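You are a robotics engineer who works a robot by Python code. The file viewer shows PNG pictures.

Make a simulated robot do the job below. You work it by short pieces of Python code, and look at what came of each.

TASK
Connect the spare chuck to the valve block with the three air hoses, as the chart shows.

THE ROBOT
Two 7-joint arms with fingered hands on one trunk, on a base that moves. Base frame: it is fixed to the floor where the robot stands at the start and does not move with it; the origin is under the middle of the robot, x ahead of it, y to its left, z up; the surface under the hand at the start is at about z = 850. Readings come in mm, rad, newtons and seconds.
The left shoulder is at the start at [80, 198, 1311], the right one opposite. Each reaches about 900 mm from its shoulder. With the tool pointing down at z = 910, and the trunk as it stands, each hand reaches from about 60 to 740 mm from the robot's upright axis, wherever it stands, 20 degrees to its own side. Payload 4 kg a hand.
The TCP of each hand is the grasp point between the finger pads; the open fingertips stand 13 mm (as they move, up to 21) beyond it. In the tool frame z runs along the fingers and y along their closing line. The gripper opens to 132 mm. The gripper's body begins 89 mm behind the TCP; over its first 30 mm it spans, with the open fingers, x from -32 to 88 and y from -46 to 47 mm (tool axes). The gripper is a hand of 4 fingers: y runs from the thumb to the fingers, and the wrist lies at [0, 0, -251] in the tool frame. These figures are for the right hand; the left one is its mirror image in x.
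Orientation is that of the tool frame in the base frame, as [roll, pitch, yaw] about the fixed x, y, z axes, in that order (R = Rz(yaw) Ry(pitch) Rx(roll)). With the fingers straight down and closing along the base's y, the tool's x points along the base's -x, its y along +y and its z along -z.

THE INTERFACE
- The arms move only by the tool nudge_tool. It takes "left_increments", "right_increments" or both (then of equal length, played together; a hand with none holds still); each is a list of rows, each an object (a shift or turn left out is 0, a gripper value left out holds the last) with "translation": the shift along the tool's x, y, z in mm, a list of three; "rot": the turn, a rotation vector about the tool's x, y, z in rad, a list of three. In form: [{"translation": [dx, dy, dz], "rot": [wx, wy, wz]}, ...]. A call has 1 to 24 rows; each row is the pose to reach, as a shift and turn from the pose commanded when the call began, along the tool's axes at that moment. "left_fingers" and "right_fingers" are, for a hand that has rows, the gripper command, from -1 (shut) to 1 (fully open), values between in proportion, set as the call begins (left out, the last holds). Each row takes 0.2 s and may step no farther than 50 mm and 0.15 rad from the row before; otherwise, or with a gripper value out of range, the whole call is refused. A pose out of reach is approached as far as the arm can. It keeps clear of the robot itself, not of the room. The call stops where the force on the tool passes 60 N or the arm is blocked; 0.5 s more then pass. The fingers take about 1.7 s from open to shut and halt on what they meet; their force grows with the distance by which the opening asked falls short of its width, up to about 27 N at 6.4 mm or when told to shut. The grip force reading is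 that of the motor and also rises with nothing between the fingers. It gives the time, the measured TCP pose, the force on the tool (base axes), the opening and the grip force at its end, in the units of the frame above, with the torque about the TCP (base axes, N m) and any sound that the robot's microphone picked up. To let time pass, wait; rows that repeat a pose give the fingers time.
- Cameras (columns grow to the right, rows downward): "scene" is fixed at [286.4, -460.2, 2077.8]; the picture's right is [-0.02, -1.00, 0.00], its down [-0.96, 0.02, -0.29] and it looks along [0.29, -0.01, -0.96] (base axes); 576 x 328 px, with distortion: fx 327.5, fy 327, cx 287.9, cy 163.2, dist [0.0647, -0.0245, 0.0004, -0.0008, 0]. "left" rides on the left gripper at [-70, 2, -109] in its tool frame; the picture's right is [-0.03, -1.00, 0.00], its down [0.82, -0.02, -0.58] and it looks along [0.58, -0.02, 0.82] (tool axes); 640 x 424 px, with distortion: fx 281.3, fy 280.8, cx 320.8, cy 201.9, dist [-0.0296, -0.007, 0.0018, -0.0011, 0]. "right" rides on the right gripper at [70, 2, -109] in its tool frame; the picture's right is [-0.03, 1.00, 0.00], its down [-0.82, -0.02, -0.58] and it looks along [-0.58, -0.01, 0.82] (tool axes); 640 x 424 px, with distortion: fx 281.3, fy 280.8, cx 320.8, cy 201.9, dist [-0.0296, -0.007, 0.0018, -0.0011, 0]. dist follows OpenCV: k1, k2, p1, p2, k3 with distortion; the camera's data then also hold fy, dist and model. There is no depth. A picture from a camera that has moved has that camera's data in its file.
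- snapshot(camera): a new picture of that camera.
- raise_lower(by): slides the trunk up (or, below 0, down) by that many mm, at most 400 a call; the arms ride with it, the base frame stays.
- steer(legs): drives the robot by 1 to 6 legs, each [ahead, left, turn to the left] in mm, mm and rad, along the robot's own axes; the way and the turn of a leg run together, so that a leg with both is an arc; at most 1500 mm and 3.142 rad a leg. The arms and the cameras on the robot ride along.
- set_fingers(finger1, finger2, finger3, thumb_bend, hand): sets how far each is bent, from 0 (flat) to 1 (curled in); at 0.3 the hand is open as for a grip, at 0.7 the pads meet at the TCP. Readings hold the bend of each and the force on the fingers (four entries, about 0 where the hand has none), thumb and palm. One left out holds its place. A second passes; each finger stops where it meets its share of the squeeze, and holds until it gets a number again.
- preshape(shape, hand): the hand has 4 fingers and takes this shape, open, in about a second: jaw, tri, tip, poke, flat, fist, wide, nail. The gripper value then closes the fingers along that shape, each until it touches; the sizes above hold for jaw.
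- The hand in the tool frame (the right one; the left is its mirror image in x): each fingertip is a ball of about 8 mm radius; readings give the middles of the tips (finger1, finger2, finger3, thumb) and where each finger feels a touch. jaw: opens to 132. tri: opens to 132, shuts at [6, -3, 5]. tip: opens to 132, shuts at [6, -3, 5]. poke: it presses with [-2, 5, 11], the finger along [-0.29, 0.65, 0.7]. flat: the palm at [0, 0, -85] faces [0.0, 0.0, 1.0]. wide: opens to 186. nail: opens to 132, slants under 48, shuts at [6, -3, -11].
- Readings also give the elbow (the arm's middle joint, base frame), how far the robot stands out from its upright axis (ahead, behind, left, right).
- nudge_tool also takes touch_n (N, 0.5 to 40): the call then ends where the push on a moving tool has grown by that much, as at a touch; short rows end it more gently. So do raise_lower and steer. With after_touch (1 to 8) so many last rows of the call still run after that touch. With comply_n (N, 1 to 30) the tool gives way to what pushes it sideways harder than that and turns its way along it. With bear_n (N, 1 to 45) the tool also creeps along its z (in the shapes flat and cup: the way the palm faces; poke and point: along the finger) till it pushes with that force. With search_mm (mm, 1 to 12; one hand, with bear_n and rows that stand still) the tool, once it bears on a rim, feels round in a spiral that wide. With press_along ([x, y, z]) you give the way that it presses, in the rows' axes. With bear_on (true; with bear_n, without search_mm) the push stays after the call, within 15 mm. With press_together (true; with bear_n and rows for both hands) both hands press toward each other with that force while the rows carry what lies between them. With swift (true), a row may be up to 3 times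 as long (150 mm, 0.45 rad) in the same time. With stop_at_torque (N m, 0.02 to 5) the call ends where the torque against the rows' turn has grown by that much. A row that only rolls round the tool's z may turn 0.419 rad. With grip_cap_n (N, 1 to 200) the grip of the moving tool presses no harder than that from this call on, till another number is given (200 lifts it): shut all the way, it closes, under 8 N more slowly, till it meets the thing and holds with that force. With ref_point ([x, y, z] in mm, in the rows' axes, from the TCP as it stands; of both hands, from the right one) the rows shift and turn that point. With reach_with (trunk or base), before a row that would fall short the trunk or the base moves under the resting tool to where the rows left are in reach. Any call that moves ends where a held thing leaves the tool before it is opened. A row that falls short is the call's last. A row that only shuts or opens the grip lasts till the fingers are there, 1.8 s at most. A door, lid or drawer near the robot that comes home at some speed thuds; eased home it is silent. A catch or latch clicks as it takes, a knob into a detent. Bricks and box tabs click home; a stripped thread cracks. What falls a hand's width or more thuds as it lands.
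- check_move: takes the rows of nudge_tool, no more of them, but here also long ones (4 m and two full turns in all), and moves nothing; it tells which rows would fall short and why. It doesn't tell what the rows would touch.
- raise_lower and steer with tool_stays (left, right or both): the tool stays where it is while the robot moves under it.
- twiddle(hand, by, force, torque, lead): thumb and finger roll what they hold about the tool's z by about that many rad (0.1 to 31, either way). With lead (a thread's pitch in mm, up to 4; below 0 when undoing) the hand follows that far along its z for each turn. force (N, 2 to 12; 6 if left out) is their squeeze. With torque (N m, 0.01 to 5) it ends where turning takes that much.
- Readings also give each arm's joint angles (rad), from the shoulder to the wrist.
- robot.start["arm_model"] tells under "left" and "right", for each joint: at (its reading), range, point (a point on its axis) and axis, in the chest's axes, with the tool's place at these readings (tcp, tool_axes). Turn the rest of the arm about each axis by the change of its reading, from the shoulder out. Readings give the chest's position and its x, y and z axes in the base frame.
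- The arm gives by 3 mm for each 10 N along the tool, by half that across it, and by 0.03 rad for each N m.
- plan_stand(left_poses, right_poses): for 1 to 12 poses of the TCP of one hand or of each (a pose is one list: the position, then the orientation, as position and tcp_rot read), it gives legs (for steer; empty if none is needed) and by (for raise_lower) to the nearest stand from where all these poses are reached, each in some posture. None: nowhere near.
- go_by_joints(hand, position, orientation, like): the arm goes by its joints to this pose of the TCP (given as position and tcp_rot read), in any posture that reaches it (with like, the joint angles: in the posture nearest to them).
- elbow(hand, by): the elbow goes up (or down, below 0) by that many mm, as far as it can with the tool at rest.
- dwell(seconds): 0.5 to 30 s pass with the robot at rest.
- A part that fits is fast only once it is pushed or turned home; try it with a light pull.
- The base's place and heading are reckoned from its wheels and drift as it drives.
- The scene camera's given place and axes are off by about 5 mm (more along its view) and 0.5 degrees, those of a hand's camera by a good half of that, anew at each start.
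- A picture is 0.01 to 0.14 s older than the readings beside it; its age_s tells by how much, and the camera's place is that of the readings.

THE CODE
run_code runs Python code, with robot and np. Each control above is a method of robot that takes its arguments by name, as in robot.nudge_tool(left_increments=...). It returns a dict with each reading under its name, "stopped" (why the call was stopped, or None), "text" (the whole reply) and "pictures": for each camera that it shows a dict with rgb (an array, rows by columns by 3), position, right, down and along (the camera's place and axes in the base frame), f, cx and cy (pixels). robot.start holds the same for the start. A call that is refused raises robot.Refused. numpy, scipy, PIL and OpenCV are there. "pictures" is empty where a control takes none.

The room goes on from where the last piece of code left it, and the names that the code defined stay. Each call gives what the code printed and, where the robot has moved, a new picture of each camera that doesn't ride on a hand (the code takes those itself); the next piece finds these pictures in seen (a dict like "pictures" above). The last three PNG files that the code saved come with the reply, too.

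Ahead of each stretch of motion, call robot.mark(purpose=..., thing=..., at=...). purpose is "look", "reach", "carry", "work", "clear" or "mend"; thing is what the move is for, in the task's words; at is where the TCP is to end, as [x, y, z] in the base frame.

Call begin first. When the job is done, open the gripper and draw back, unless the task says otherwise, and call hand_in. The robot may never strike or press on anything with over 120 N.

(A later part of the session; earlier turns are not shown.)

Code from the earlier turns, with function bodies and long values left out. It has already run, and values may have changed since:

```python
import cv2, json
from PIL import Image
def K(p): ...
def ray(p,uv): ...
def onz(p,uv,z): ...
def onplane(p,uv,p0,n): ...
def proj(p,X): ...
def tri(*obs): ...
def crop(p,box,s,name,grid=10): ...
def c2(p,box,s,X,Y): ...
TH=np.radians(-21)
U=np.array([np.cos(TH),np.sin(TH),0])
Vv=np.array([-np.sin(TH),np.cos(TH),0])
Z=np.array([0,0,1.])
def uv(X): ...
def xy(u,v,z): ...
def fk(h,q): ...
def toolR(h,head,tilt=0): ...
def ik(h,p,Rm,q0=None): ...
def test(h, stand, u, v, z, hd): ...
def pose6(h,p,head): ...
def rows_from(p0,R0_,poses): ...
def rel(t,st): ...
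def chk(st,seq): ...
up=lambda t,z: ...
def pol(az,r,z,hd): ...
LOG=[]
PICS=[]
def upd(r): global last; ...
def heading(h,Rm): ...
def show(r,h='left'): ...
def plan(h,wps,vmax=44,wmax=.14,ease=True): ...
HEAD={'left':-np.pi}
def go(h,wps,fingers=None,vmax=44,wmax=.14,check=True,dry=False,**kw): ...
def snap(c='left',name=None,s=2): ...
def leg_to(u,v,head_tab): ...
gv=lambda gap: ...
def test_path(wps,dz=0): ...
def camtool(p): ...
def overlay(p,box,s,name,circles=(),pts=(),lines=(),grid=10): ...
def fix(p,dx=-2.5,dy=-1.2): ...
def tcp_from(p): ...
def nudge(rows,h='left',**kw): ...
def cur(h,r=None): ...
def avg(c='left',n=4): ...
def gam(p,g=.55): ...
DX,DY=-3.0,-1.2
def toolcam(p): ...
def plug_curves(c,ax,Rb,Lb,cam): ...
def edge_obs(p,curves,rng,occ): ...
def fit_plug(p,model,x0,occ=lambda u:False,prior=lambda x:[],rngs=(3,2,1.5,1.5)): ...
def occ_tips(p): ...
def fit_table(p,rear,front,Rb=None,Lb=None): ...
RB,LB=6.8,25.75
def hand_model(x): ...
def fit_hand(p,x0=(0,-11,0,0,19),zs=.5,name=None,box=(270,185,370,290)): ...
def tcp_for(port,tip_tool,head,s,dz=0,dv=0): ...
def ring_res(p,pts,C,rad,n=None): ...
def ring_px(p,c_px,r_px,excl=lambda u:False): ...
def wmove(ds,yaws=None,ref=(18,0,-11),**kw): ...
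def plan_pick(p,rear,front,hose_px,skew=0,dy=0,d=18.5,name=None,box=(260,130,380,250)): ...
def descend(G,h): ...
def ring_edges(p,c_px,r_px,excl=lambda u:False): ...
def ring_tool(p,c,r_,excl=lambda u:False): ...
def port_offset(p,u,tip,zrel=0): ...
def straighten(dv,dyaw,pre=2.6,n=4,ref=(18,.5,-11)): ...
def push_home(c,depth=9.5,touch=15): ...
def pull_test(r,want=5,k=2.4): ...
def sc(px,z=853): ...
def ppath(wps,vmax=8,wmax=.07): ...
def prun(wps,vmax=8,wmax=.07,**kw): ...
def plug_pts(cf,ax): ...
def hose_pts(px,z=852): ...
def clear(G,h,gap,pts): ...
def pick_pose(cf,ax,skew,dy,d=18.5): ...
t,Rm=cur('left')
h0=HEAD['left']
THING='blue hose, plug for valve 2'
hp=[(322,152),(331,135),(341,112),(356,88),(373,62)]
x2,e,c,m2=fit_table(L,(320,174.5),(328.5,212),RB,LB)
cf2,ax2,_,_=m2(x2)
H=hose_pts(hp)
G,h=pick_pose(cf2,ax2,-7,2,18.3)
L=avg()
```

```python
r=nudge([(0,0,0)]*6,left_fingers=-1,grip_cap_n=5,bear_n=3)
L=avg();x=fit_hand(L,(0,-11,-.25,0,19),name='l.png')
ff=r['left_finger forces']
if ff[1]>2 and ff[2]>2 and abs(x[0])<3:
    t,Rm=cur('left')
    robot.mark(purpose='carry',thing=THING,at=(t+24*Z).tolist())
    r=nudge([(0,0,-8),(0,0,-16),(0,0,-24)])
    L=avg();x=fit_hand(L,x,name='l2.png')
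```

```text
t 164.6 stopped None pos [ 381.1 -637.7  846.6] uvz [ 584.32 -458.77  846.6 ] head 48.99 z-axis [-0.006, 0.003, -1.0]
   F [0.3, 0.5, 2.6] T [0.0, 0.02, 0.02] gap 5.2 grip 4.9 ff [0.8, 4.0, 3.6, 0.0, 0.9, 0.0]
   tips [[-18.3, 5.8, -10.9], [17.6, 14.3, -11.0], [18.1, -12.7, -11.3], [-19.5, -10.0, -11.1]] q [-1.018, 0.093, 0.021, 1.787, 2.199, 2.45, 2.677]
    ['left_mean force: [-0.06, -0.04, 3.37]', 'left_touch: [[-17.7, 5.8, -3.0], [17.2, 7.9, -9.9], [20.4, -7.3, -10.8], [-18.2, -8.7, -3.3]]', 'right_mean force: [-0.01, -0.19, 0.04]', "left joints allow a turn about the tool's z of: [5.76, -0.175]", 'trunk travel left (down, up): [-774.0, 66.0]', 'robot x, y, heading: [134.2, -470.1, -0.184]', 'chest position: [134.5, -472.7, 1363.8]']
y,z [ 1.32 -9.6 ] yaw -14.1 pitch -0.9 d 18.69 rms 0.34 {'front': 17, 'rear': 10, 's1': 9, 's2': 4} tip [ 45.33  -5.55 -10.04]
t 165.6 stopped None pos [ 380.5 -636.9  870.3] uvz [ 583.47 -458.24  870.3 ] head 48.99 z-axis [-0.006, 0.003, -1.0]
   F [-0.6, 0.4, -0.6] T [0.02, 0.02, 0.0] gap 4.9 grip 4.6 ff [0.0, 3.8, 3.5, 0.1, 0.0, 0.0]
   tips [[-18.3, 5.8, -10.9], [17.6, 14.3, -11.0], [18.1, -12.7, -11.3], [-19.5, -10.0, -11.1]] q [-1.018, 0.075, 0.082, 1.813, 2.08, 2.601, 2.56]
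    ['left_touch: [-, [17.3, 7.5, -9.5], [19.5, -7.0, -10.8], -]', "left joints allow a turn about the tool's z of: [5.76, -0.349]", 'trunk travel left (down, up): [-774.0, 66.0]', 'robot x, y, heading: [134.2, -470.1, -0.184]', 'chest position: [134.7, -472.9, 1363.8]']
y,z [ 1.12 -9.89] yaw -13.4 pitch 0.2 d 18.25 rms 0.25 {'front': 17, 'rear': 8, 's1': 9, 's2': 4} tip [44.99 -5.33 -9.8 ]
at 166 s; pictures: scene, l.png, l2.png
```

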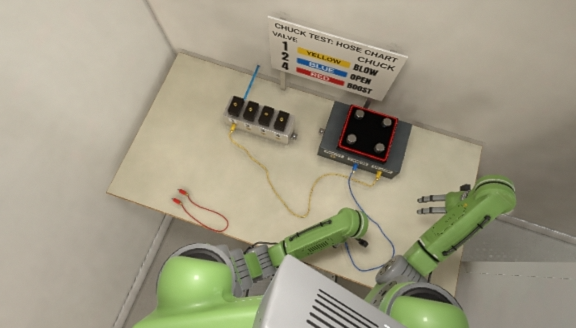

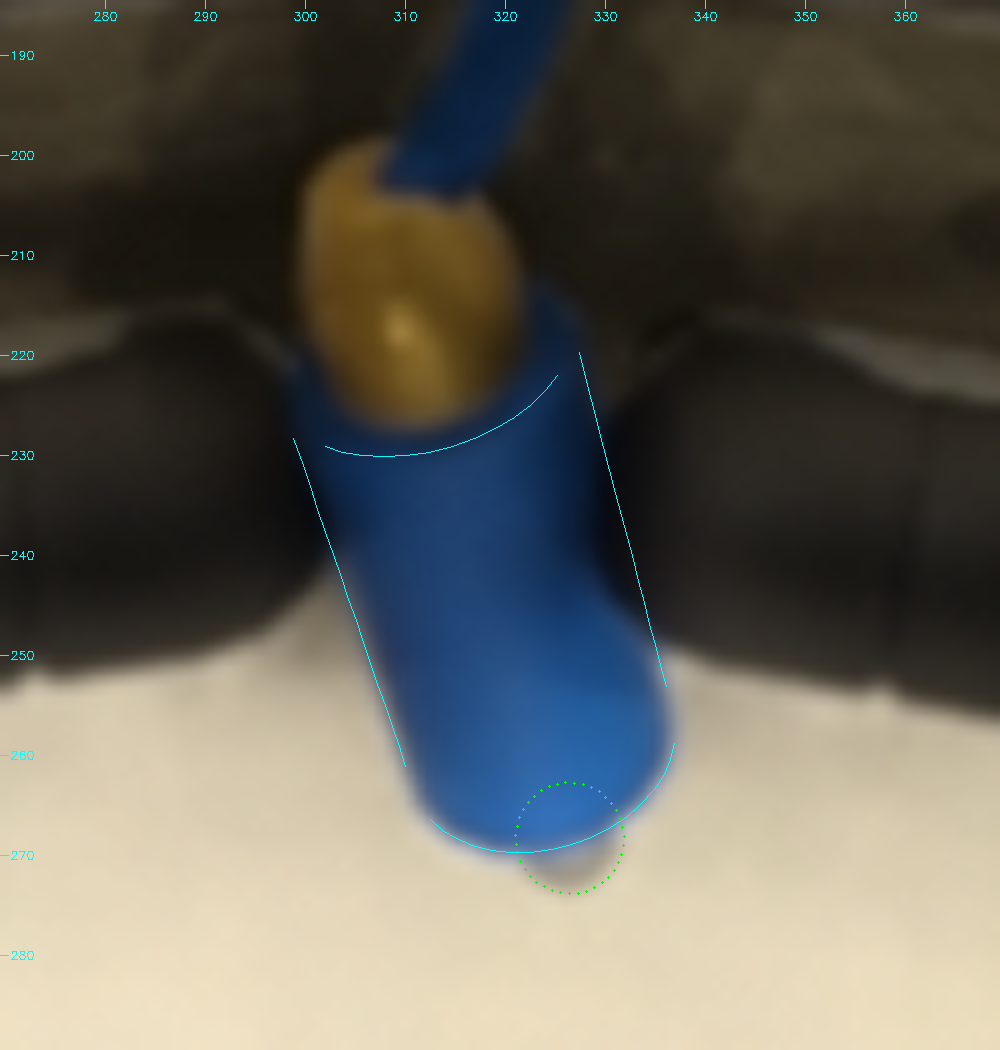

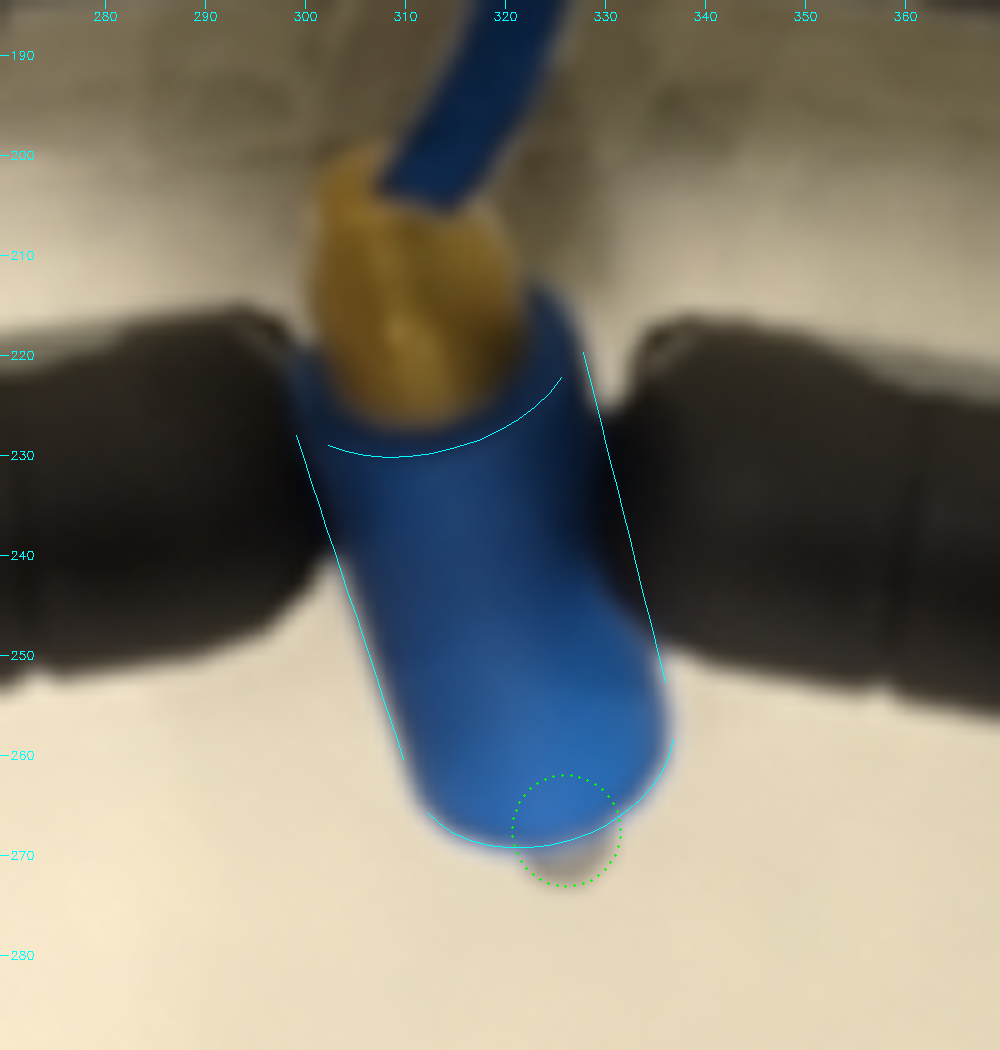

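```python
V2=xy(831,-14.5,895.5)
cf,ax,_,_=hand_model(x);tipT=cf+9.5*ax
hI=TH-np.radians(6.5)
Hv=tcp_for(V2,tipT,hI,25);Hv[2]=885.3;print(uv(Hv))
robot.mark(purpose='carry',thing=THING,at=Hv.tolist())
r=go('left',[(xy(600,-415,897),np.radians(44)),(xy(650,-260,908),np.radians(18)),(xy(700,-90,906),np.radians(-12)),(xy(738,-24,893),np.radians(-26)),(Hv,hI)],fingers=-1,grip_cap_n=10,vmax=30,wmax=.13)
L=avg();x=fit_hand(L,x);crop(L,(200,150,480,400),4,'l.png',20)
```

```text
[760.69 -14.7  885.3 ]
t 169.9 stopped None pos [ 705.8 -287.3  885. ] uvz [761.88 -15.28 885.  ] head -27.62 z-axis [0.004, -0.006, -1.0]
   F [-0.8, -0.1, 0.3] T [-0.01, -0.01, -0.01] gap 4.1 grip 10.1 ff [0.0, 7.8, 7.1, 0.1, 0.0, 0.1]
   tips [[-17.9, 4.1, -12.1], [18.1, 12.1, -12.1], [17.4, -12.1, -12.1], [-19.5, -10.0, -11.1]] q [0.19, 0.138, 0.503, 1.215, 2.271, 2.349, 0.208]
    ['left_touch: [-, [16.4, 8.3, -11.1], [19.0, -7.4, -10.5], -]', "left joints allow a turn about the tool's z of: [3.491, -2.793]", 'trunk travel left (down, up): [-774.0, 66.0]', 'robot x, y, heading: [134.2, -470.1, -0.184]', 'chest position: [135.1, -471.6, 1364.1]']
y,z [  1.13 -10.51] yaw -12.3 pitch 1.0 d 17.76 rms 0.32 {'front': 17, 'rear': 8, 's1': 6, 's2': 3} tip [ 44.63  -4.68 -10.01]
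at 170 s; pictures: scene, l.png
```

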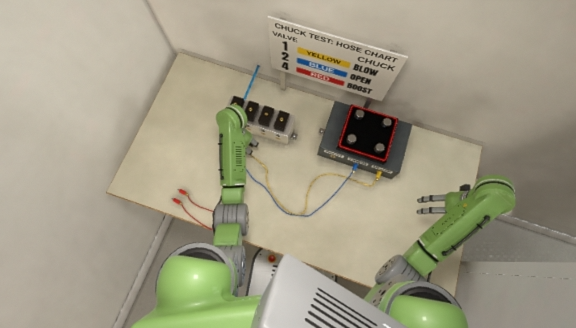

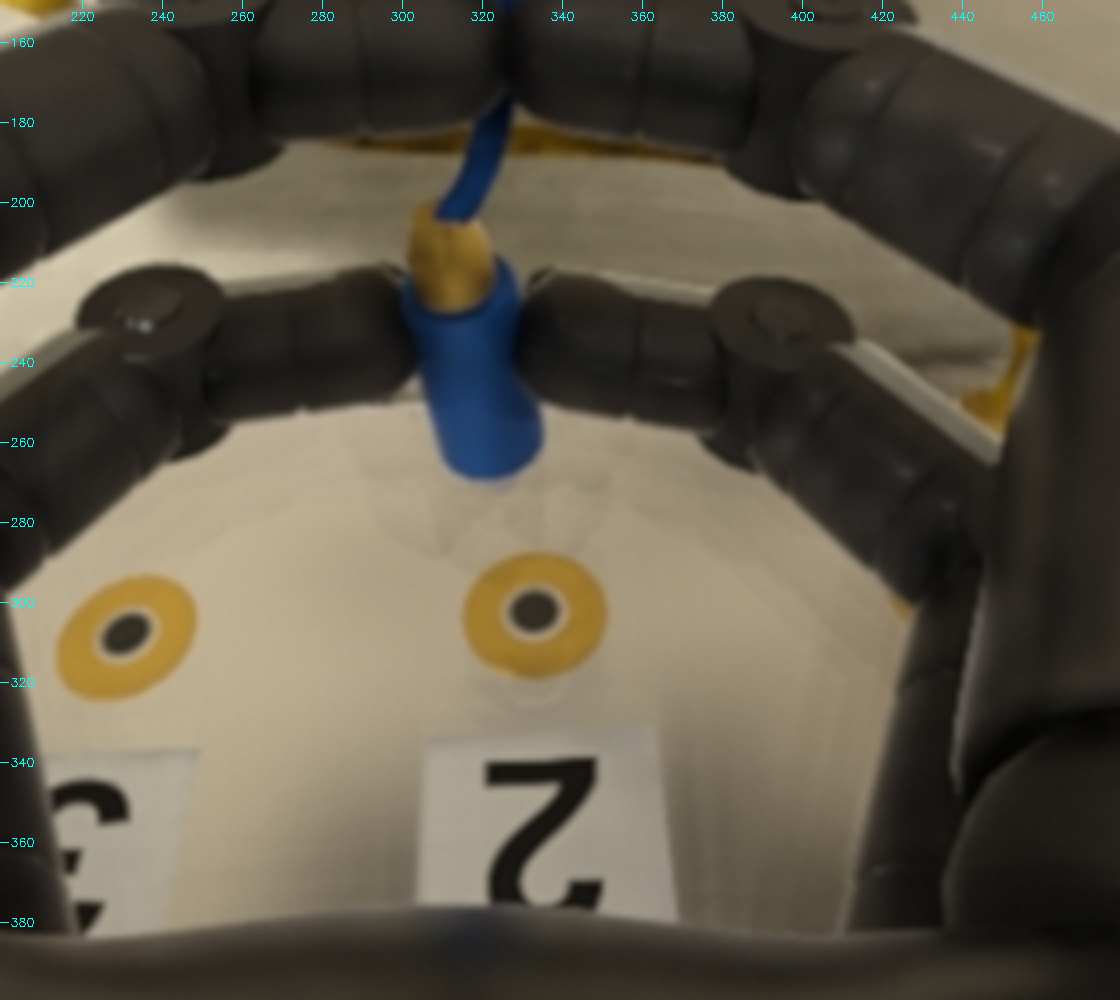

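```python
x=fit_hand(L,x,name='l.png');cf,ax,_,_=hand_model(x);tipT=cf+9.5*ax
u_,k_,e_,n_=ring_px(L,(333,303),17);print(u_,k_,e_,n_)
off=port_offset(L,u_,tipT);print('off',off,'tcp',uv(L['tcp'][0]))
q=fix(L,DX,DY);o_,d_=ray(q,u_)
for R_ in (10.4,10.5,10.6): print(R_,uv(o_+d_/np.linalg.norm(d_)*R_/k_))
print('tip',uv(L['tcp'][0]+L['tcp'][1]@tipT))
```

```text
y,z [  1.13 -10.5 ] yaw -12.3 pitch 1.0 d 17.77 rms 0.32 {'front': 17, 'rear': 8, 's1': 6, 's2': 3} tip [ 44.63  -4.69 -10.  ]
[333.25 302.6 ] 0.06008508350691246 0.06290479509998192 72
off [28.07  2.26  0.  ] tcp [761.5  -16.15 885.15]
10.4 [834.21 -14.31 895.5 ]
10.5 [835.58 -14.34 894.56]
10.6 [836.96 -14.38 893.62]
tip [806.33 -16.57 895.37]
at 170 s; pictures: l.png
```

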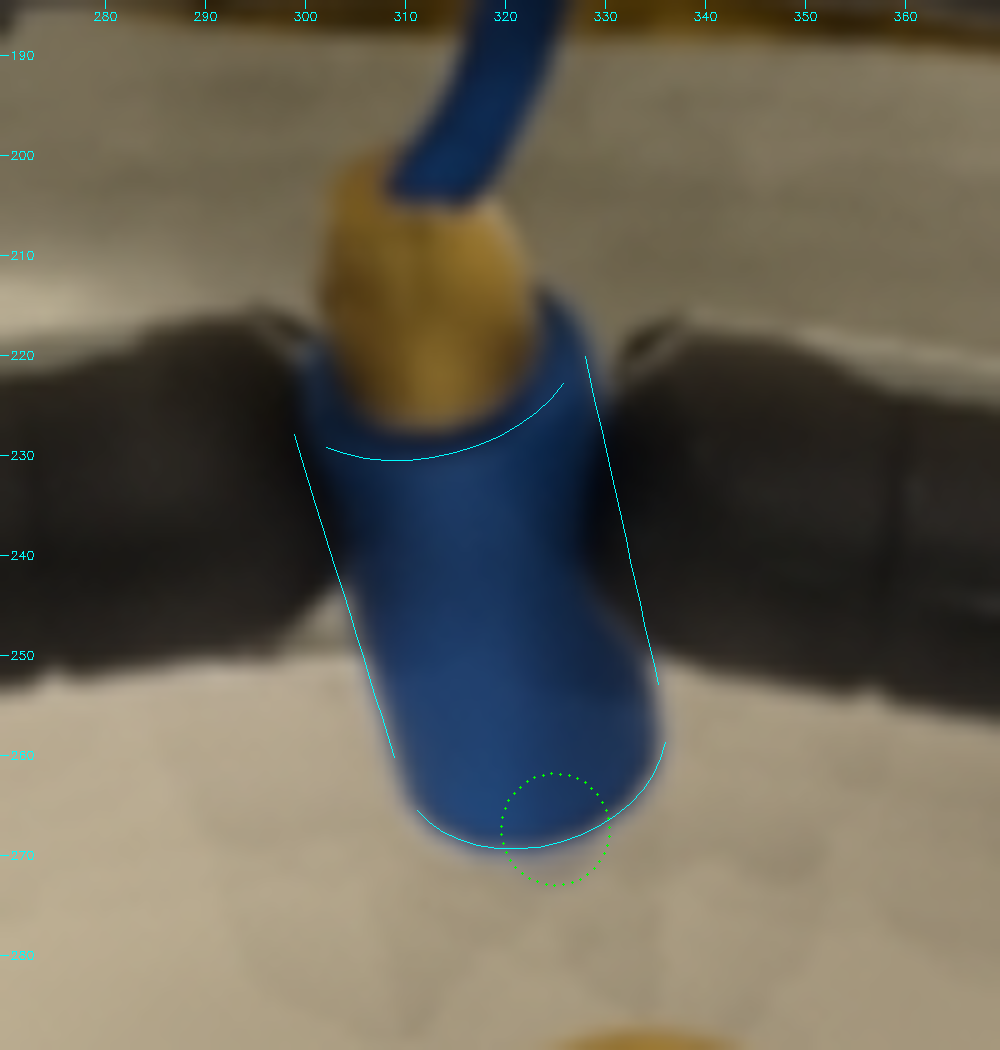

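```python
D=off[0];c=Vv*2.2-Z*0.1
robot.mark(purpose='carry',thing=THING,at=(cur('left')[0]+U*(D+3)+c).tolist())
r=wmove([c*.6+U*4.5]+[c+U*s for s in (9.5,14.5,19,D-5,D-2.5,D-.7,D+.8,D+2.2,D+3.6,D+5,D+6.4)],touch_n=4)
L=avg();x=fit_hand(L,x);crop(L,(260,190,390,330),8,'l.png',10);print(uv(L['tcp'][0]))
```

```text
t 172.3 stopped stopped in row 9 (left hand): the force on the tool changed by as much as was asked; the commanded pose now lies on the row's line, as far along as the tool got pos [ 732.4 -297.1  885.4] uvz [790.23 -14.9  885.4 ] head -27.5 z-axis [0.007, -0.003, -1.0]
   F [-1.6, 0.0, 0.6] T [0.0, -0.04, 0.03] gap 4.0 grip 10.2 ff [0.1, 8.0, 7.7, 0.1, 0.1, 0.0]
   tips [[-17.9, 4.1, -12.1], [18.1, 12.1, -12.1], [17.4, -12.1, -12.1], [-19.5, -10.0, -11.1]] q [0.175, 0.253, 0.44, 1.129, 2.314, 2.286, 0.267]
    ['left_touch: [-, [17.4, 8.1, -10.4], [19.2, -6.0, -11.1], -]', "left joints allow a turn about the tool's z of: [3.316, -2.793]", 'trunk travel left (down, up): [-774.0, 66.0]', 'robot x, y, heading: [134.2, -470.1, -0.184]', 'chest position: [135.2, -471.7, 1364.1]', "stopped in row 9 (left hand): the force on the tool changed by as much as was asked; the commanded pose now lies on the row's line, as far along as the tool got"]
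   F uvz [-1.49 -0.57  0.6 ]
y,z [ 1.48 -8.44] yaw -11.8 pitch -2.5 d 19.72 rms 0.35 {'front': 17, 'rear': 6, 's1': 6, 's2': 4} tip [46.57 -4.51 -9.7 ]
[789.22 -14.07 883.32]
at 172 s; pictures: scene, l.png
```

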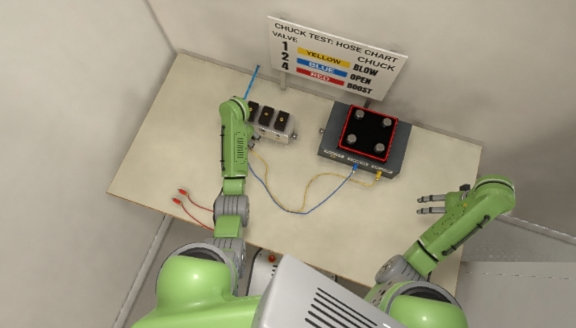

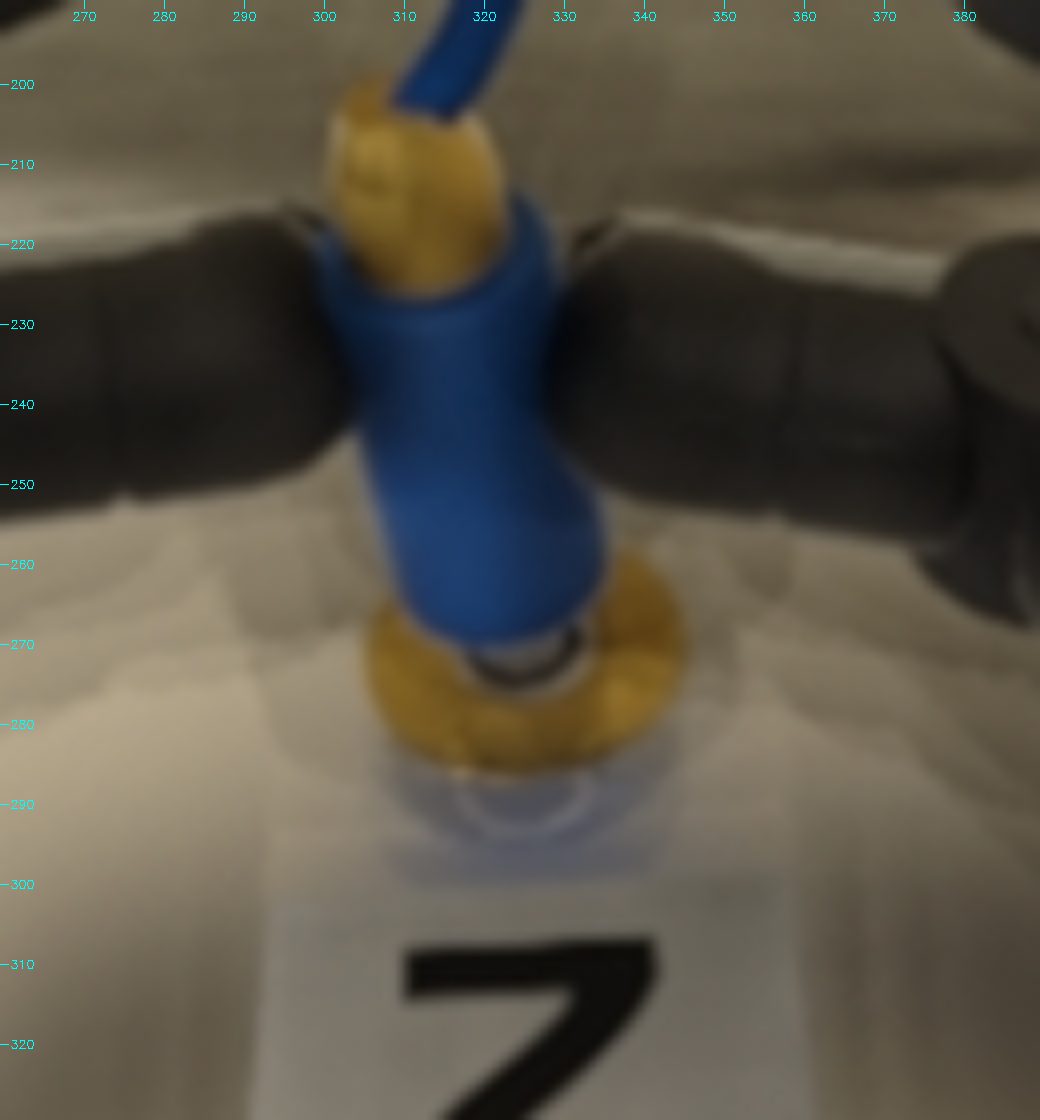

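```python
robot.mark(purpose='work',thing=THING+', press home',at=(cur('left')[0]+U*10+Vv*3).tolist())
r=straighten(3.4,4.5)
L=avg();x=fit_hand(L,(0,-10.5,-.12,0,17.5));crop(L,(260,190,390,330),8,'l.png',10);print(uv(L['tcp'][0]),np.degrees(heading('left',L['tcp'][1])-TH))
```

```text
t 173.7 stopped None pos [ 733.  -296.2  882.4] uvz [790.46 -13.84 882.4 ] head -23.26 z-axis [-0.0, -0.006, -1.0]
   F [-5.7, 0.0, 0.0] T [0.01, -0.09, -0.09] gap 3.4 grip 6.2 ff [0.1, 6.9, 3.8, 0.0, 0.1, 0.0]
   tips [[-17.9, 4.1, -12.1], [17.7, 14.1, -10.5], [17.2, -10.9, -11.6], [-19.5, -10.0, -11.1]] q [0.178, 0.271, 0.422, 1.121, 2.318, 2.285, 0.342]
    ['left_touch: [-, [18.4, 8.3, -10.0], [18.7, -5.1, -11.4], -]', "left joints allow a turn about the tool's z of: [3.491, -2.618]", 'trunk travel left (down, up): [-774.0, 66.0]', 'robot x, y, heading: [134.2, -470.1, -0.184]', 'chest position: [134.9, -471.8, 1364.8]']
   F uvz [-5.32 -2.04  0.  ]
y,z [ 2.3  -8.82] yaw -5.4 pitch -4.9 d 18.55 rms 0.39 {'front': 17, 'rear': 8, 's1': 6, 's2': 5} tip [ 45.82  -0.33 -11.23]
[789.31 -11.26 882.65] -2.1973189333600516
at 174 s; pictures: scene, l.png
```

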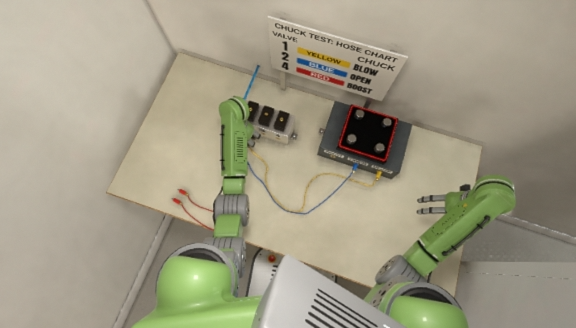

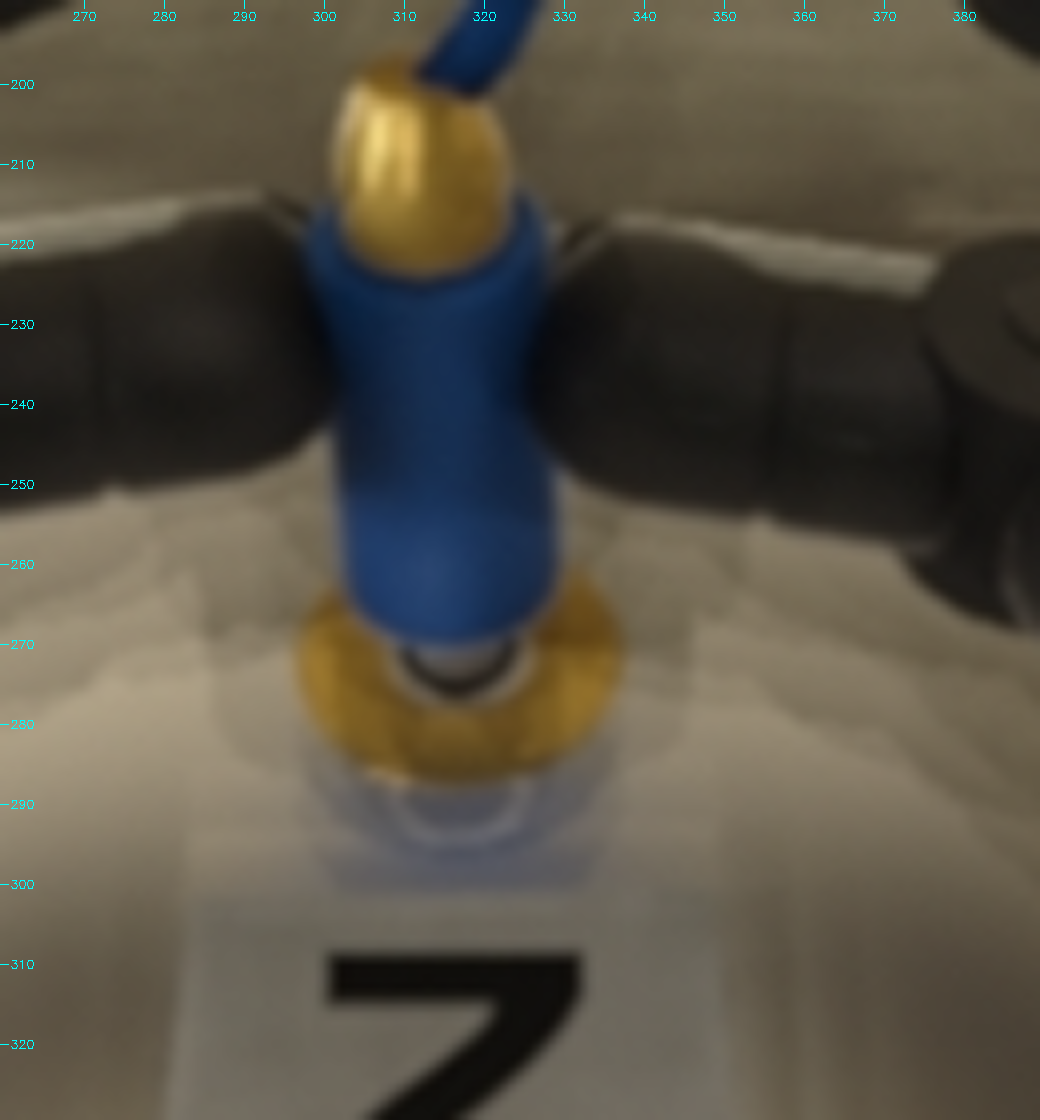

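```python
def ring_in_tool(p,c,rad,R_=10.45):
    ex=lambda u:(u[1]<c[1]+2 and abs(u[0]-c[0])<18)
    u_,k_,e_,n_=ring_px(p,c,rad,ex);q=toolcam(p);o_,d_=ray(q,u_);X=o_+d_/np.linalg.norm(d_)*R_/k_
    print(u_.round(1),round(k_,4),round(e_,2),n_,'ring in tool',X.round(1),'half width px');return X
for p,c in [(PICS[-1],(317,271.5)),(PICS[-2],(325.3,270.3))]:
    ring_in_tool(p,c,19)
for i,p in enumerate(PICS[-22:]): print(i-22,uv(p['tcp'][0]).round(1) if 'tcp' in p else 'scene')
```

```text
[317. 271.] 0.0698 0.06 44 ring in tool [ 43.9  -0.  -10.9] half width px
[325.  270.1] 0.0694 0.08 44 ring in tool [ 44.1  -4.2 -10. ] half width px
-22 [ 500.4 -525.3  850.1]
-21 [ 500.4 -525.3  850.1]
-20 [ 624.6 -409.6  886.3]
-19 [ 664.3 -417.6  854.5]
-18 [ 653.7 -420.   847.3]
-17 [ 654.6 -418.6  847.6]
-16 [ 653.9 -418.8  868.9]
-15 [ 768.6 -443.5  884.6]
-14 [ 793.9 -443.7  885.7]
-13 [ 795.7 -443.8  886.4]
-12 [ 800.1 -440.6  883.5]
-11 [ 804.8 -440.8  884. ]
-10 [ 803.5 -441.7  885.4]
-9 scene
-8 [ 803.2 -441.4  885.6]
-7 [ 587.9 -455.1  888.6]
-6 [ 583.4 -457.2  847.3]
-5 [ 582.8 -456.9  847. ]
-4 [ 582.3 -456.2  870.9]
-3 [761.5 -16.2 885.2]
-2 [789.2 -14.1 883.3]
-1 [789.3 -11.3 882.6]
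at 174 s; pictures: none, as the robot has not moved
```

```python
for i,c in [(-14,(327.5,269.3)),(-13,(320.7,267.5)),(-12,(315,265.3)),(-11,(314.5,259.5))]:
    ring_in_tool(PICS[i],c,19.5,10.5)
print(len(PICS))
for i,p in enumerate(PICS[:-22]):
    if 'tcp' in p and uv(p['tcp'][0])[0]>775: print(i,uv(p['tcp'][0]).round(1))
```

```text
[327.2 269.5] 0.07 0.09 44 ring in tool [ 43.4  -5.3 -10.2] half width px
[320.3 267.3] 0.0709 0.16 45 ring in tool [ 41.4  -1.6 -10.6] half width px
[314.9 264.8] 0.0725 0.1 46 ring in tool [ 38.2   1.2 -11.8] half width px
[314.5 258.6] 0.0742 0.14 45 ring in tool [ 33.7   1.5 -11.9] half width px
90
Traceback (most recent call last):
  File "code108", line 5, in <module>
    if 'tcp' in p and uv(p['tcp'][0])[0]>775: print(i,uv(p['tcp'][0]).round(1))
                         ~~~~~~~~^^^
TypeError: 'NoneType' object is not subscriptable
at 174 s; pictures: none, as the robot has not moved
```

```python
c=2.4*Z+0.5*Vv
r=wmove([c*.35+U*.2,c*.7+U*.5,c+U*.9,c+U*1.2],left_fingers=-1,grip_cap_n=7,touch_n=10)
L=avg();x=fit_hand(L,(0,-10.5,-.08,0,17.5));crop(L,(260,190,390,330),8,'l.png',10);print(uv(L['tcp'][0]))
X=ring_in_tool(L,(316,269.5),19)
```

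```text
t 174.7 stopped None pos [ 733.8 -294.8  884.8] uvz [790.71 -12.25 884.8 ] head -23.26 z-axis [-0.002, -0.005, -1.0]
   F [-7.0, 0.0, -1.2] T [-0.01, -0.03, -0.09] gap 3.4 grip 6.6 ff [0.0, 7.0, 3.8, 0.0, 0.0, 0.0]
   tips [[-17.9, 4.1, -12.1], [17.7, 14.1, -10.5], [17.2, -10.9, -11.6], [-19.5, -10.0, -11.1]] q [0.18, 0.274, 0.426, 1.115, 2.313, 2.292, 0.335]
    ['left_touch: [-, [17.6, 7.7, -9.7], [18.9, -5.1, -11.0], -]', "left joints allow a turn about the tool's z of: [3.491, -2.618]", 'trunk travel left (down, up): [-774.0, 66.0]', 'robot x, y, heading: [134.2, -470.1, -0.184]', 'chest position: [134.6, -471.6, 1364.8]']
   F uvz [-6.54 -2.51 -1.2 ]
y,z [ -0.16 -25.42] yaw -6.6 pitch 5.0 d 0.63 rms 1.66 {'front': 16, 'rear': 6, 's1': 5, 's2': 2} tip [ 28.02  -1.32 -24.54]
[789.8  -10.45 886.36]
[314.  267.6] 0.0692 0.1 42 ring in tool [43.6  1.6 -8.9] half width px
at 175 s; pictures: scene, l.png
```

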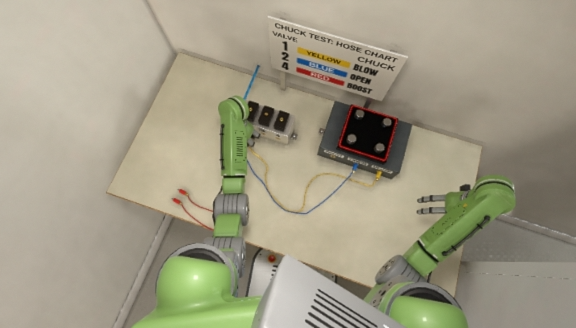

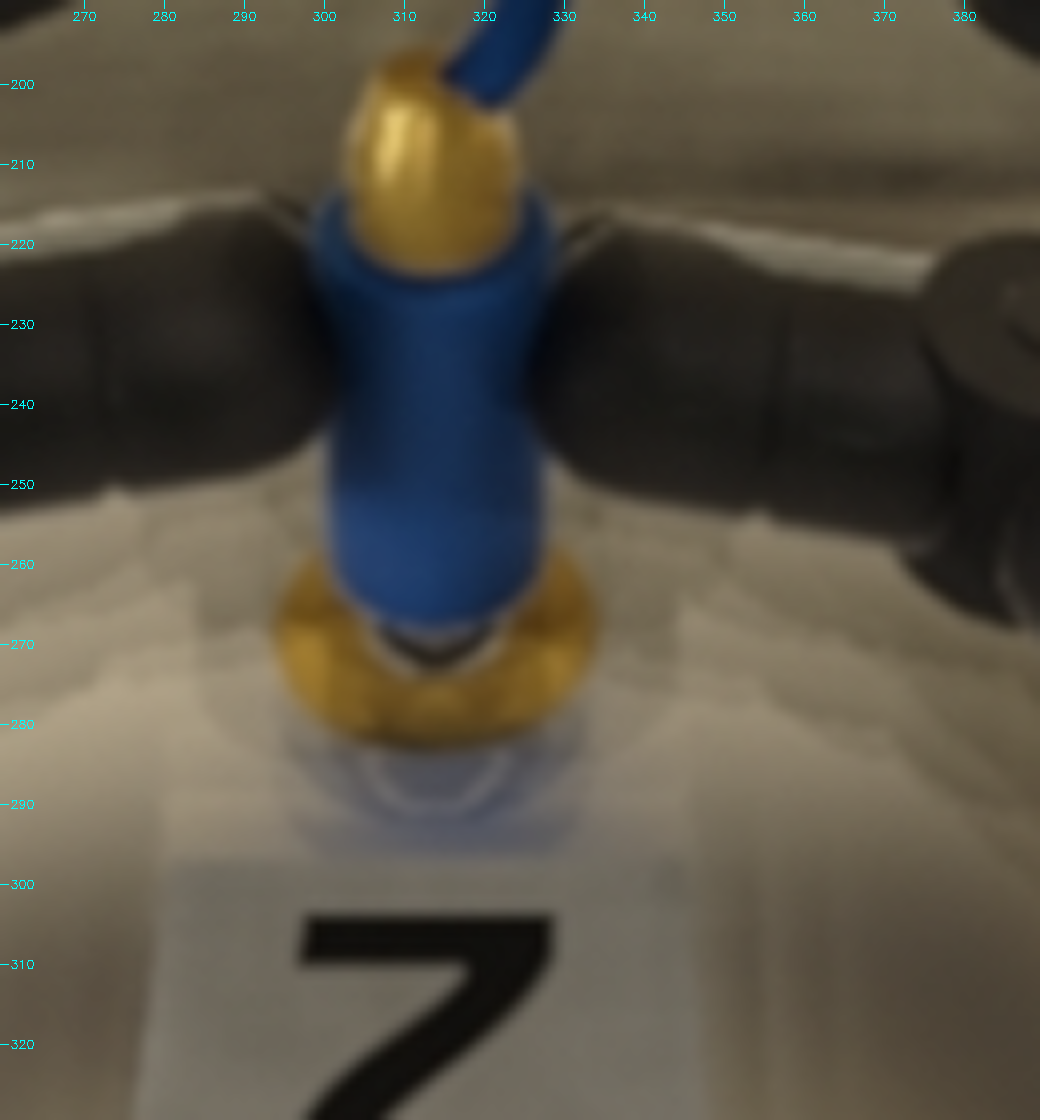

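```python
idx=[i for i,p in enumerate(PICS) if p.get('tcp') is not None and uv(p['tcp'][0])[0]>770 and uv(p['tcp'][0])[1]>20]
for i in idx: print(i,uv(PICS[i]['tcp'][0]).round(1))
ims=[]
for i in idx+[len(PICS)-1]:
    im=cv2.resize(PICS[i]['rgb'][235:305,285:355],None,fx=5,fy=5,interpolation=cv2.INTER_CUBIC);cv2.putText(im,str(i),(5,20),0,.7,(0,255,255),2);ims.append(im)
while len(ims)%4: ims.append(ims[0]*0)
Image.fromarray(np.vstack([np.hstack(ims[k:k+4]) for k in range(0,len(ims),4)])).save('cmp.png')
for l in LOG:
    p=uv(l['left_position'])
    if p[0]>770 and p[1]>20: print(l['time'],p.round(1),uv(l['left_wrist_force']).round(1),'snap' in l['text'])
```

```text
22 [777.2  51.  883.3]
23 [786.8  52.9 882.1]
24 [790.2  52.  884.8]
25 [789.4  46.1 884.7]
26 [796.4  48.7 884.4]
27 [796.5  50.2 884.5]
28 [796.4  47.7 885.7]
Traceback (most recent call last):
  File "code110", line 9, in <module>
    p=uv(l['left_position'])
         ~^^^^^^^^^^^^^^^^^
KeyError: 'left_position'
at 175 s; pictures: cmp.png
```

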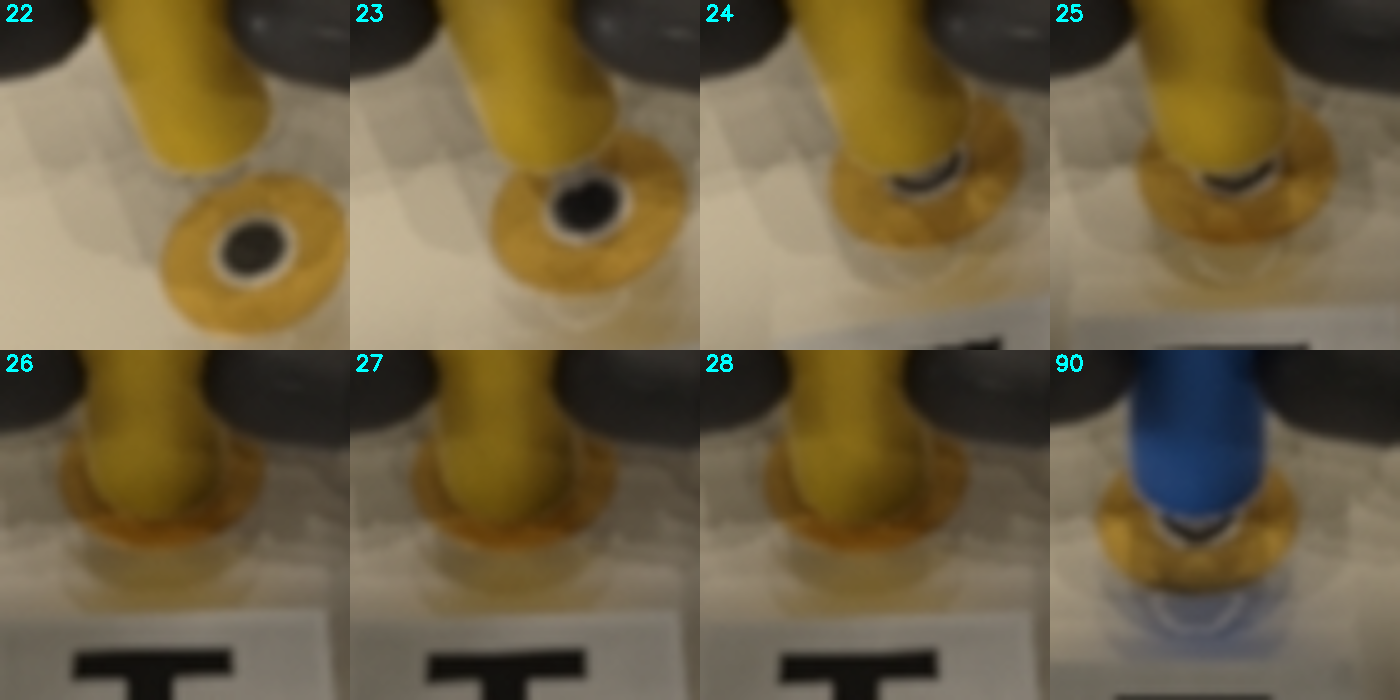

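```python
r=push_home(-0.3*Vv-0.6*Z,depth=10.5)
print('snap' in r['text'])
L=avg();crop(L,(260,190,390,330),8,'l.png',10);print(uv(L['tcp'][0]))
```

```text
t 177.2 stopped None pos [ 741.3 -296.9  883.5] uvz [798.46 -11.52 883.5 ] head -23.03 z-axis [-0.002, -0.006, -1.0]
   F [-16.9, 5.6, 2.8] T [-0.07, -0.22, -0.05] gap 1.7 grip 16.0 ff [0.0, 15.5, 13.3, 0.0, 0.0, 0.0]
   tips [[-18.0, 2.7, -10.6], [18.1, 13.4, -11.7], [18.0, -10.5, -12.2], [-19.2, -7.6, -10.8]] q [0.173, 0.314, 0.398, 1.087, 2.332, 2.26, 0.365]
    ['left_touch: [-, [18.4, 9.1, -10.6], [19.0, -4.1, -11.2], -]', "left joints allow a turn about the tool's z of: [3.491, -2.618]", 'trunk travel left (down, up): [-774.0, 66.0]', 'robot x, y, heading: [134.2, -470.1, -0.184]', 'chest position: [132.7, -470.0, 1364.7]', 'heard: snap']
   F uvz [-17.78  -0.83   2.8 ]
True
[797.32 -10.47 884.34]
at 177 s; pictures: scene, l.png
```

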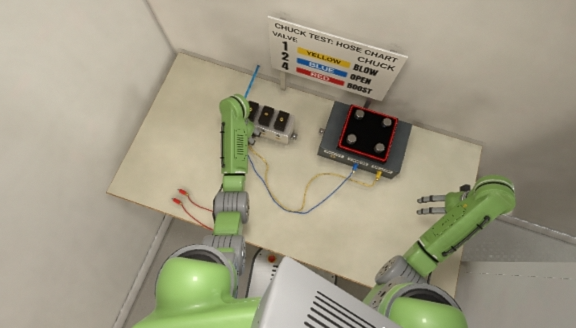

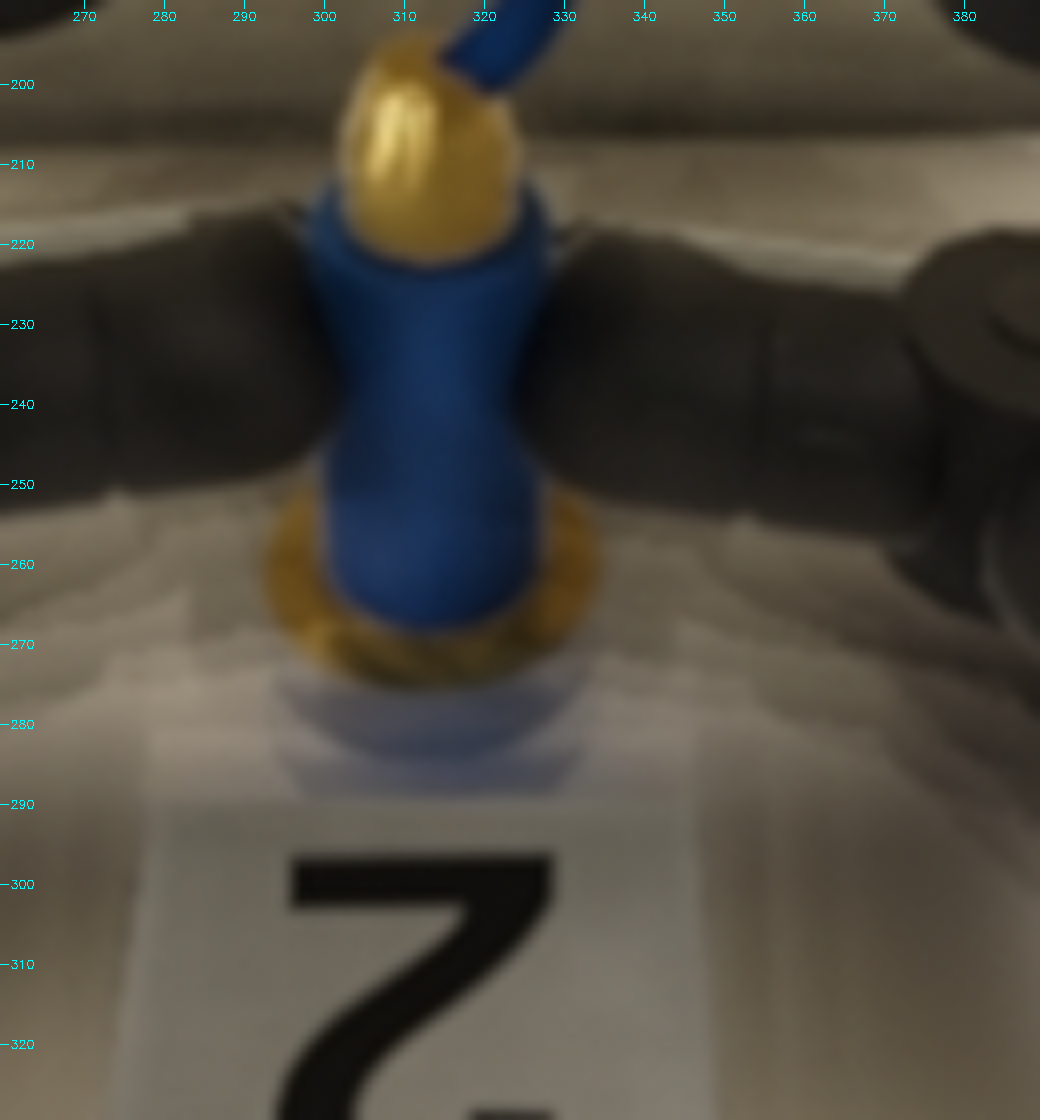

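```python
r=pull_test(r,want=5,k=2.55)
L=avg();crop(L,(260,190,390,330),6,'l.png',10);print(uv(L['tcp'][0]))
S=avg('scene',4);crop(S,(160,175,220,235),15,'s.png',5)
```

```text
t 178.7 stopped None pos [ 739.5 -298.   884.5] uvz [797.18 -13.19 884.5 ] head -23.09 z-axis [-0.003, -0.005, -1.0]
   F [4.1, -2.9, -1.4] T [0.06, 0.06, -0.03] gap 1.7 grip 15.7 ff [0.0, 13.8, 13.2, 0.1, 0.0, 0.0]
   tips [[-18.3, 3.7, -11.7], [18.1, 13.4, -11.7], [18.0, -10.5, -12.2], [-19.2, -7.6, -10.8]] q [0.175, 0.29, 0.419, 1.107, 2.318, 2.283, 0.347]
    ['left_mean force: [2.77, -1.74, -0.85]', 'left_touch: [-, [18.6, 7.9, -11.0], [19.4, -4.4, -11.3], -]', 'right_mean force: [-0.03, 0.06, -0.33]', "left joints allow a turn about the tool's z of: [3.491, -2.618]", 'trunk travel left (down, up): [-774.0, 66.0]', 'robot x, y, heading: [134.3, -470.1, -0.184]', 'chest position: [135.8, -472.0, 1364.2]']
   F uvz [ 3.21 -0.63 -0.85]
[796.49 -11.74 884.7 ]
at 179 s; pictures: scene, l.png, s.png
```

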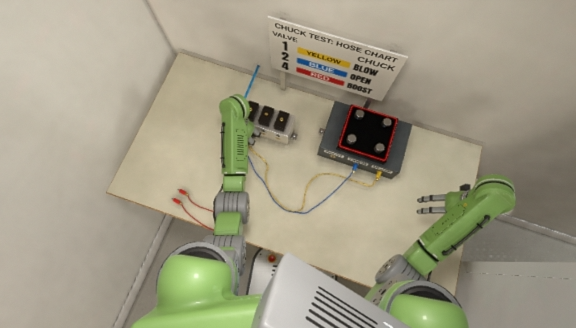

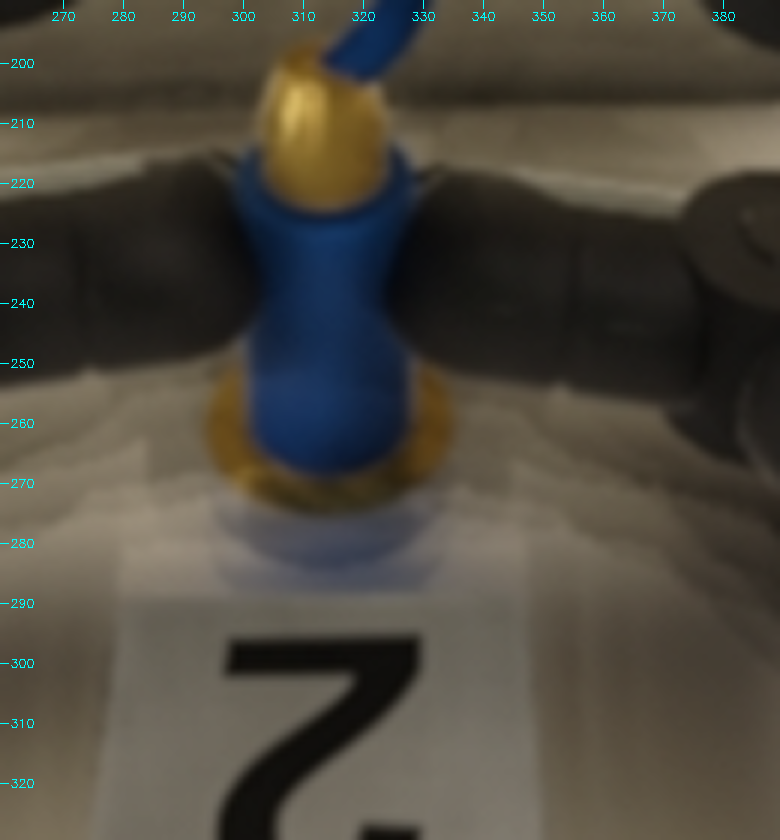

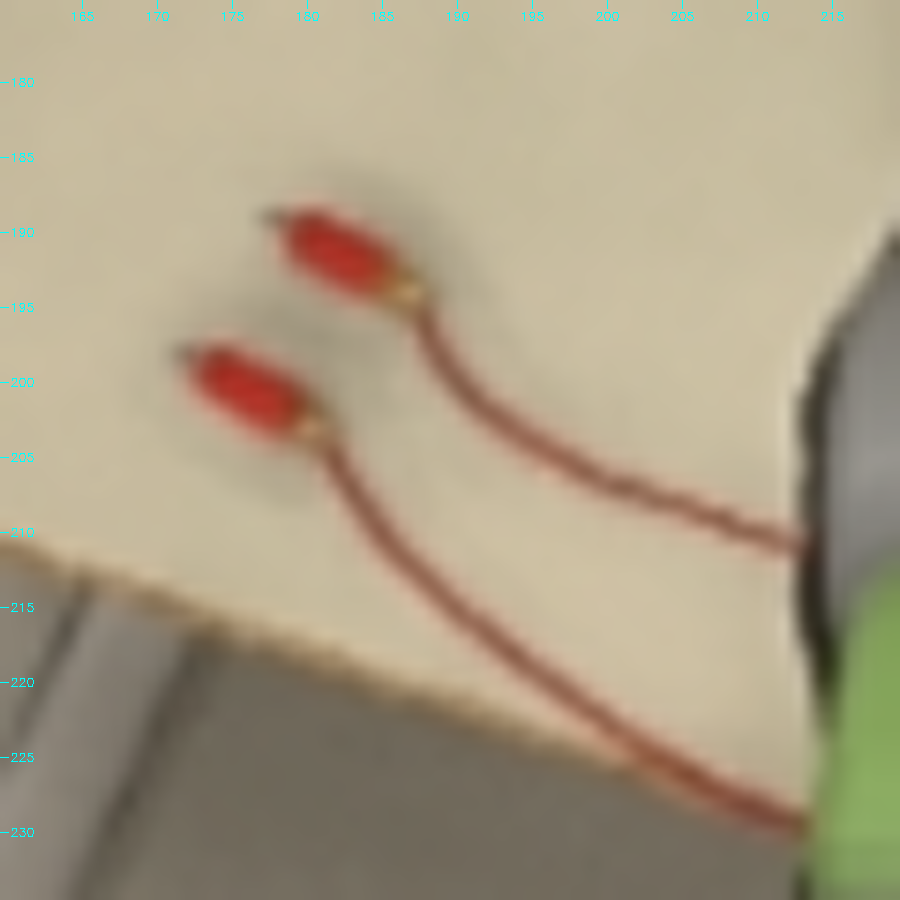

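```python
for k in [(178.7,189.6),(185,192.8),(187.6,195),(190,200),(196,204.5),(172.8,198.8),(179,202),(181.5,204.5),(185.5,210.5),(202,224.5)]: print(k,sc(k,856).round(1))
f=sc((178.7,189.6),857);b=sc((185,192.8),857);hh=np.arctan2(*(f-b)[1::-1]);print(np.degrees(hh))
cfr=xy(*f);axr=np.array([np.cos(hh+TH),np.sin(hh+TH),0])
Gr,hr=pick_pose(cfr,axr,-3,0,18.5);Gr[2]=888;print(uv(Gr),np.degrees(hr))
t,Rm=cur('left');h0=HEAD['left']
wps=[(t-3*U+23*Z,h0),(xy(745,-5,925),h0+np.radians(8)),(xy(610,70,912),np.radians(25)),(Gr,hr)]
go('left',wps,vmax=36,dry=True)
print(test_path([(xy(700,20,920),0),(xy(600,80,900),30),(Gr,np.degrees(hr)),(np.r_[Gr[:2],846],np.degrees(hr)),(np.r_[Gr[:2],846]+30*U,np.degrees(hr)-20)]))
```

```text
(178.7, 189.6) [521.4 149.9 856. ]
(185, 192.8) [518.3 122.7 856. ]
(187.6, 195) [514.  110.1 856. ]
(190, 200) [499.9  93.8 856. ]
(196, 204.5) [492.1  66.  856. ]
(172.8, 198.8) [482.2 155.3 856. ]
(179, 202) [479.1 128.7 856. ]
(181.5, 204.5) [473.8 116.1 856. ]
(185.5, 210.5) [458.6  92.9 856. ]
(202, 224.5) [432.8  15.2 856. ]
83.61667174500165
[516.3  113.32 888.  ] 59.61667174500164
13 every row is in reach
left fingertips at the last pose, as now bent (base frame): [[514.0, -96.0, 900.0], [541.0, -70.0, 900.0], [521.0, -58.0, 901.0], [504.0, -91.0, 900.0]]
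every row is in reach
at 179 s; pictures: scene
```

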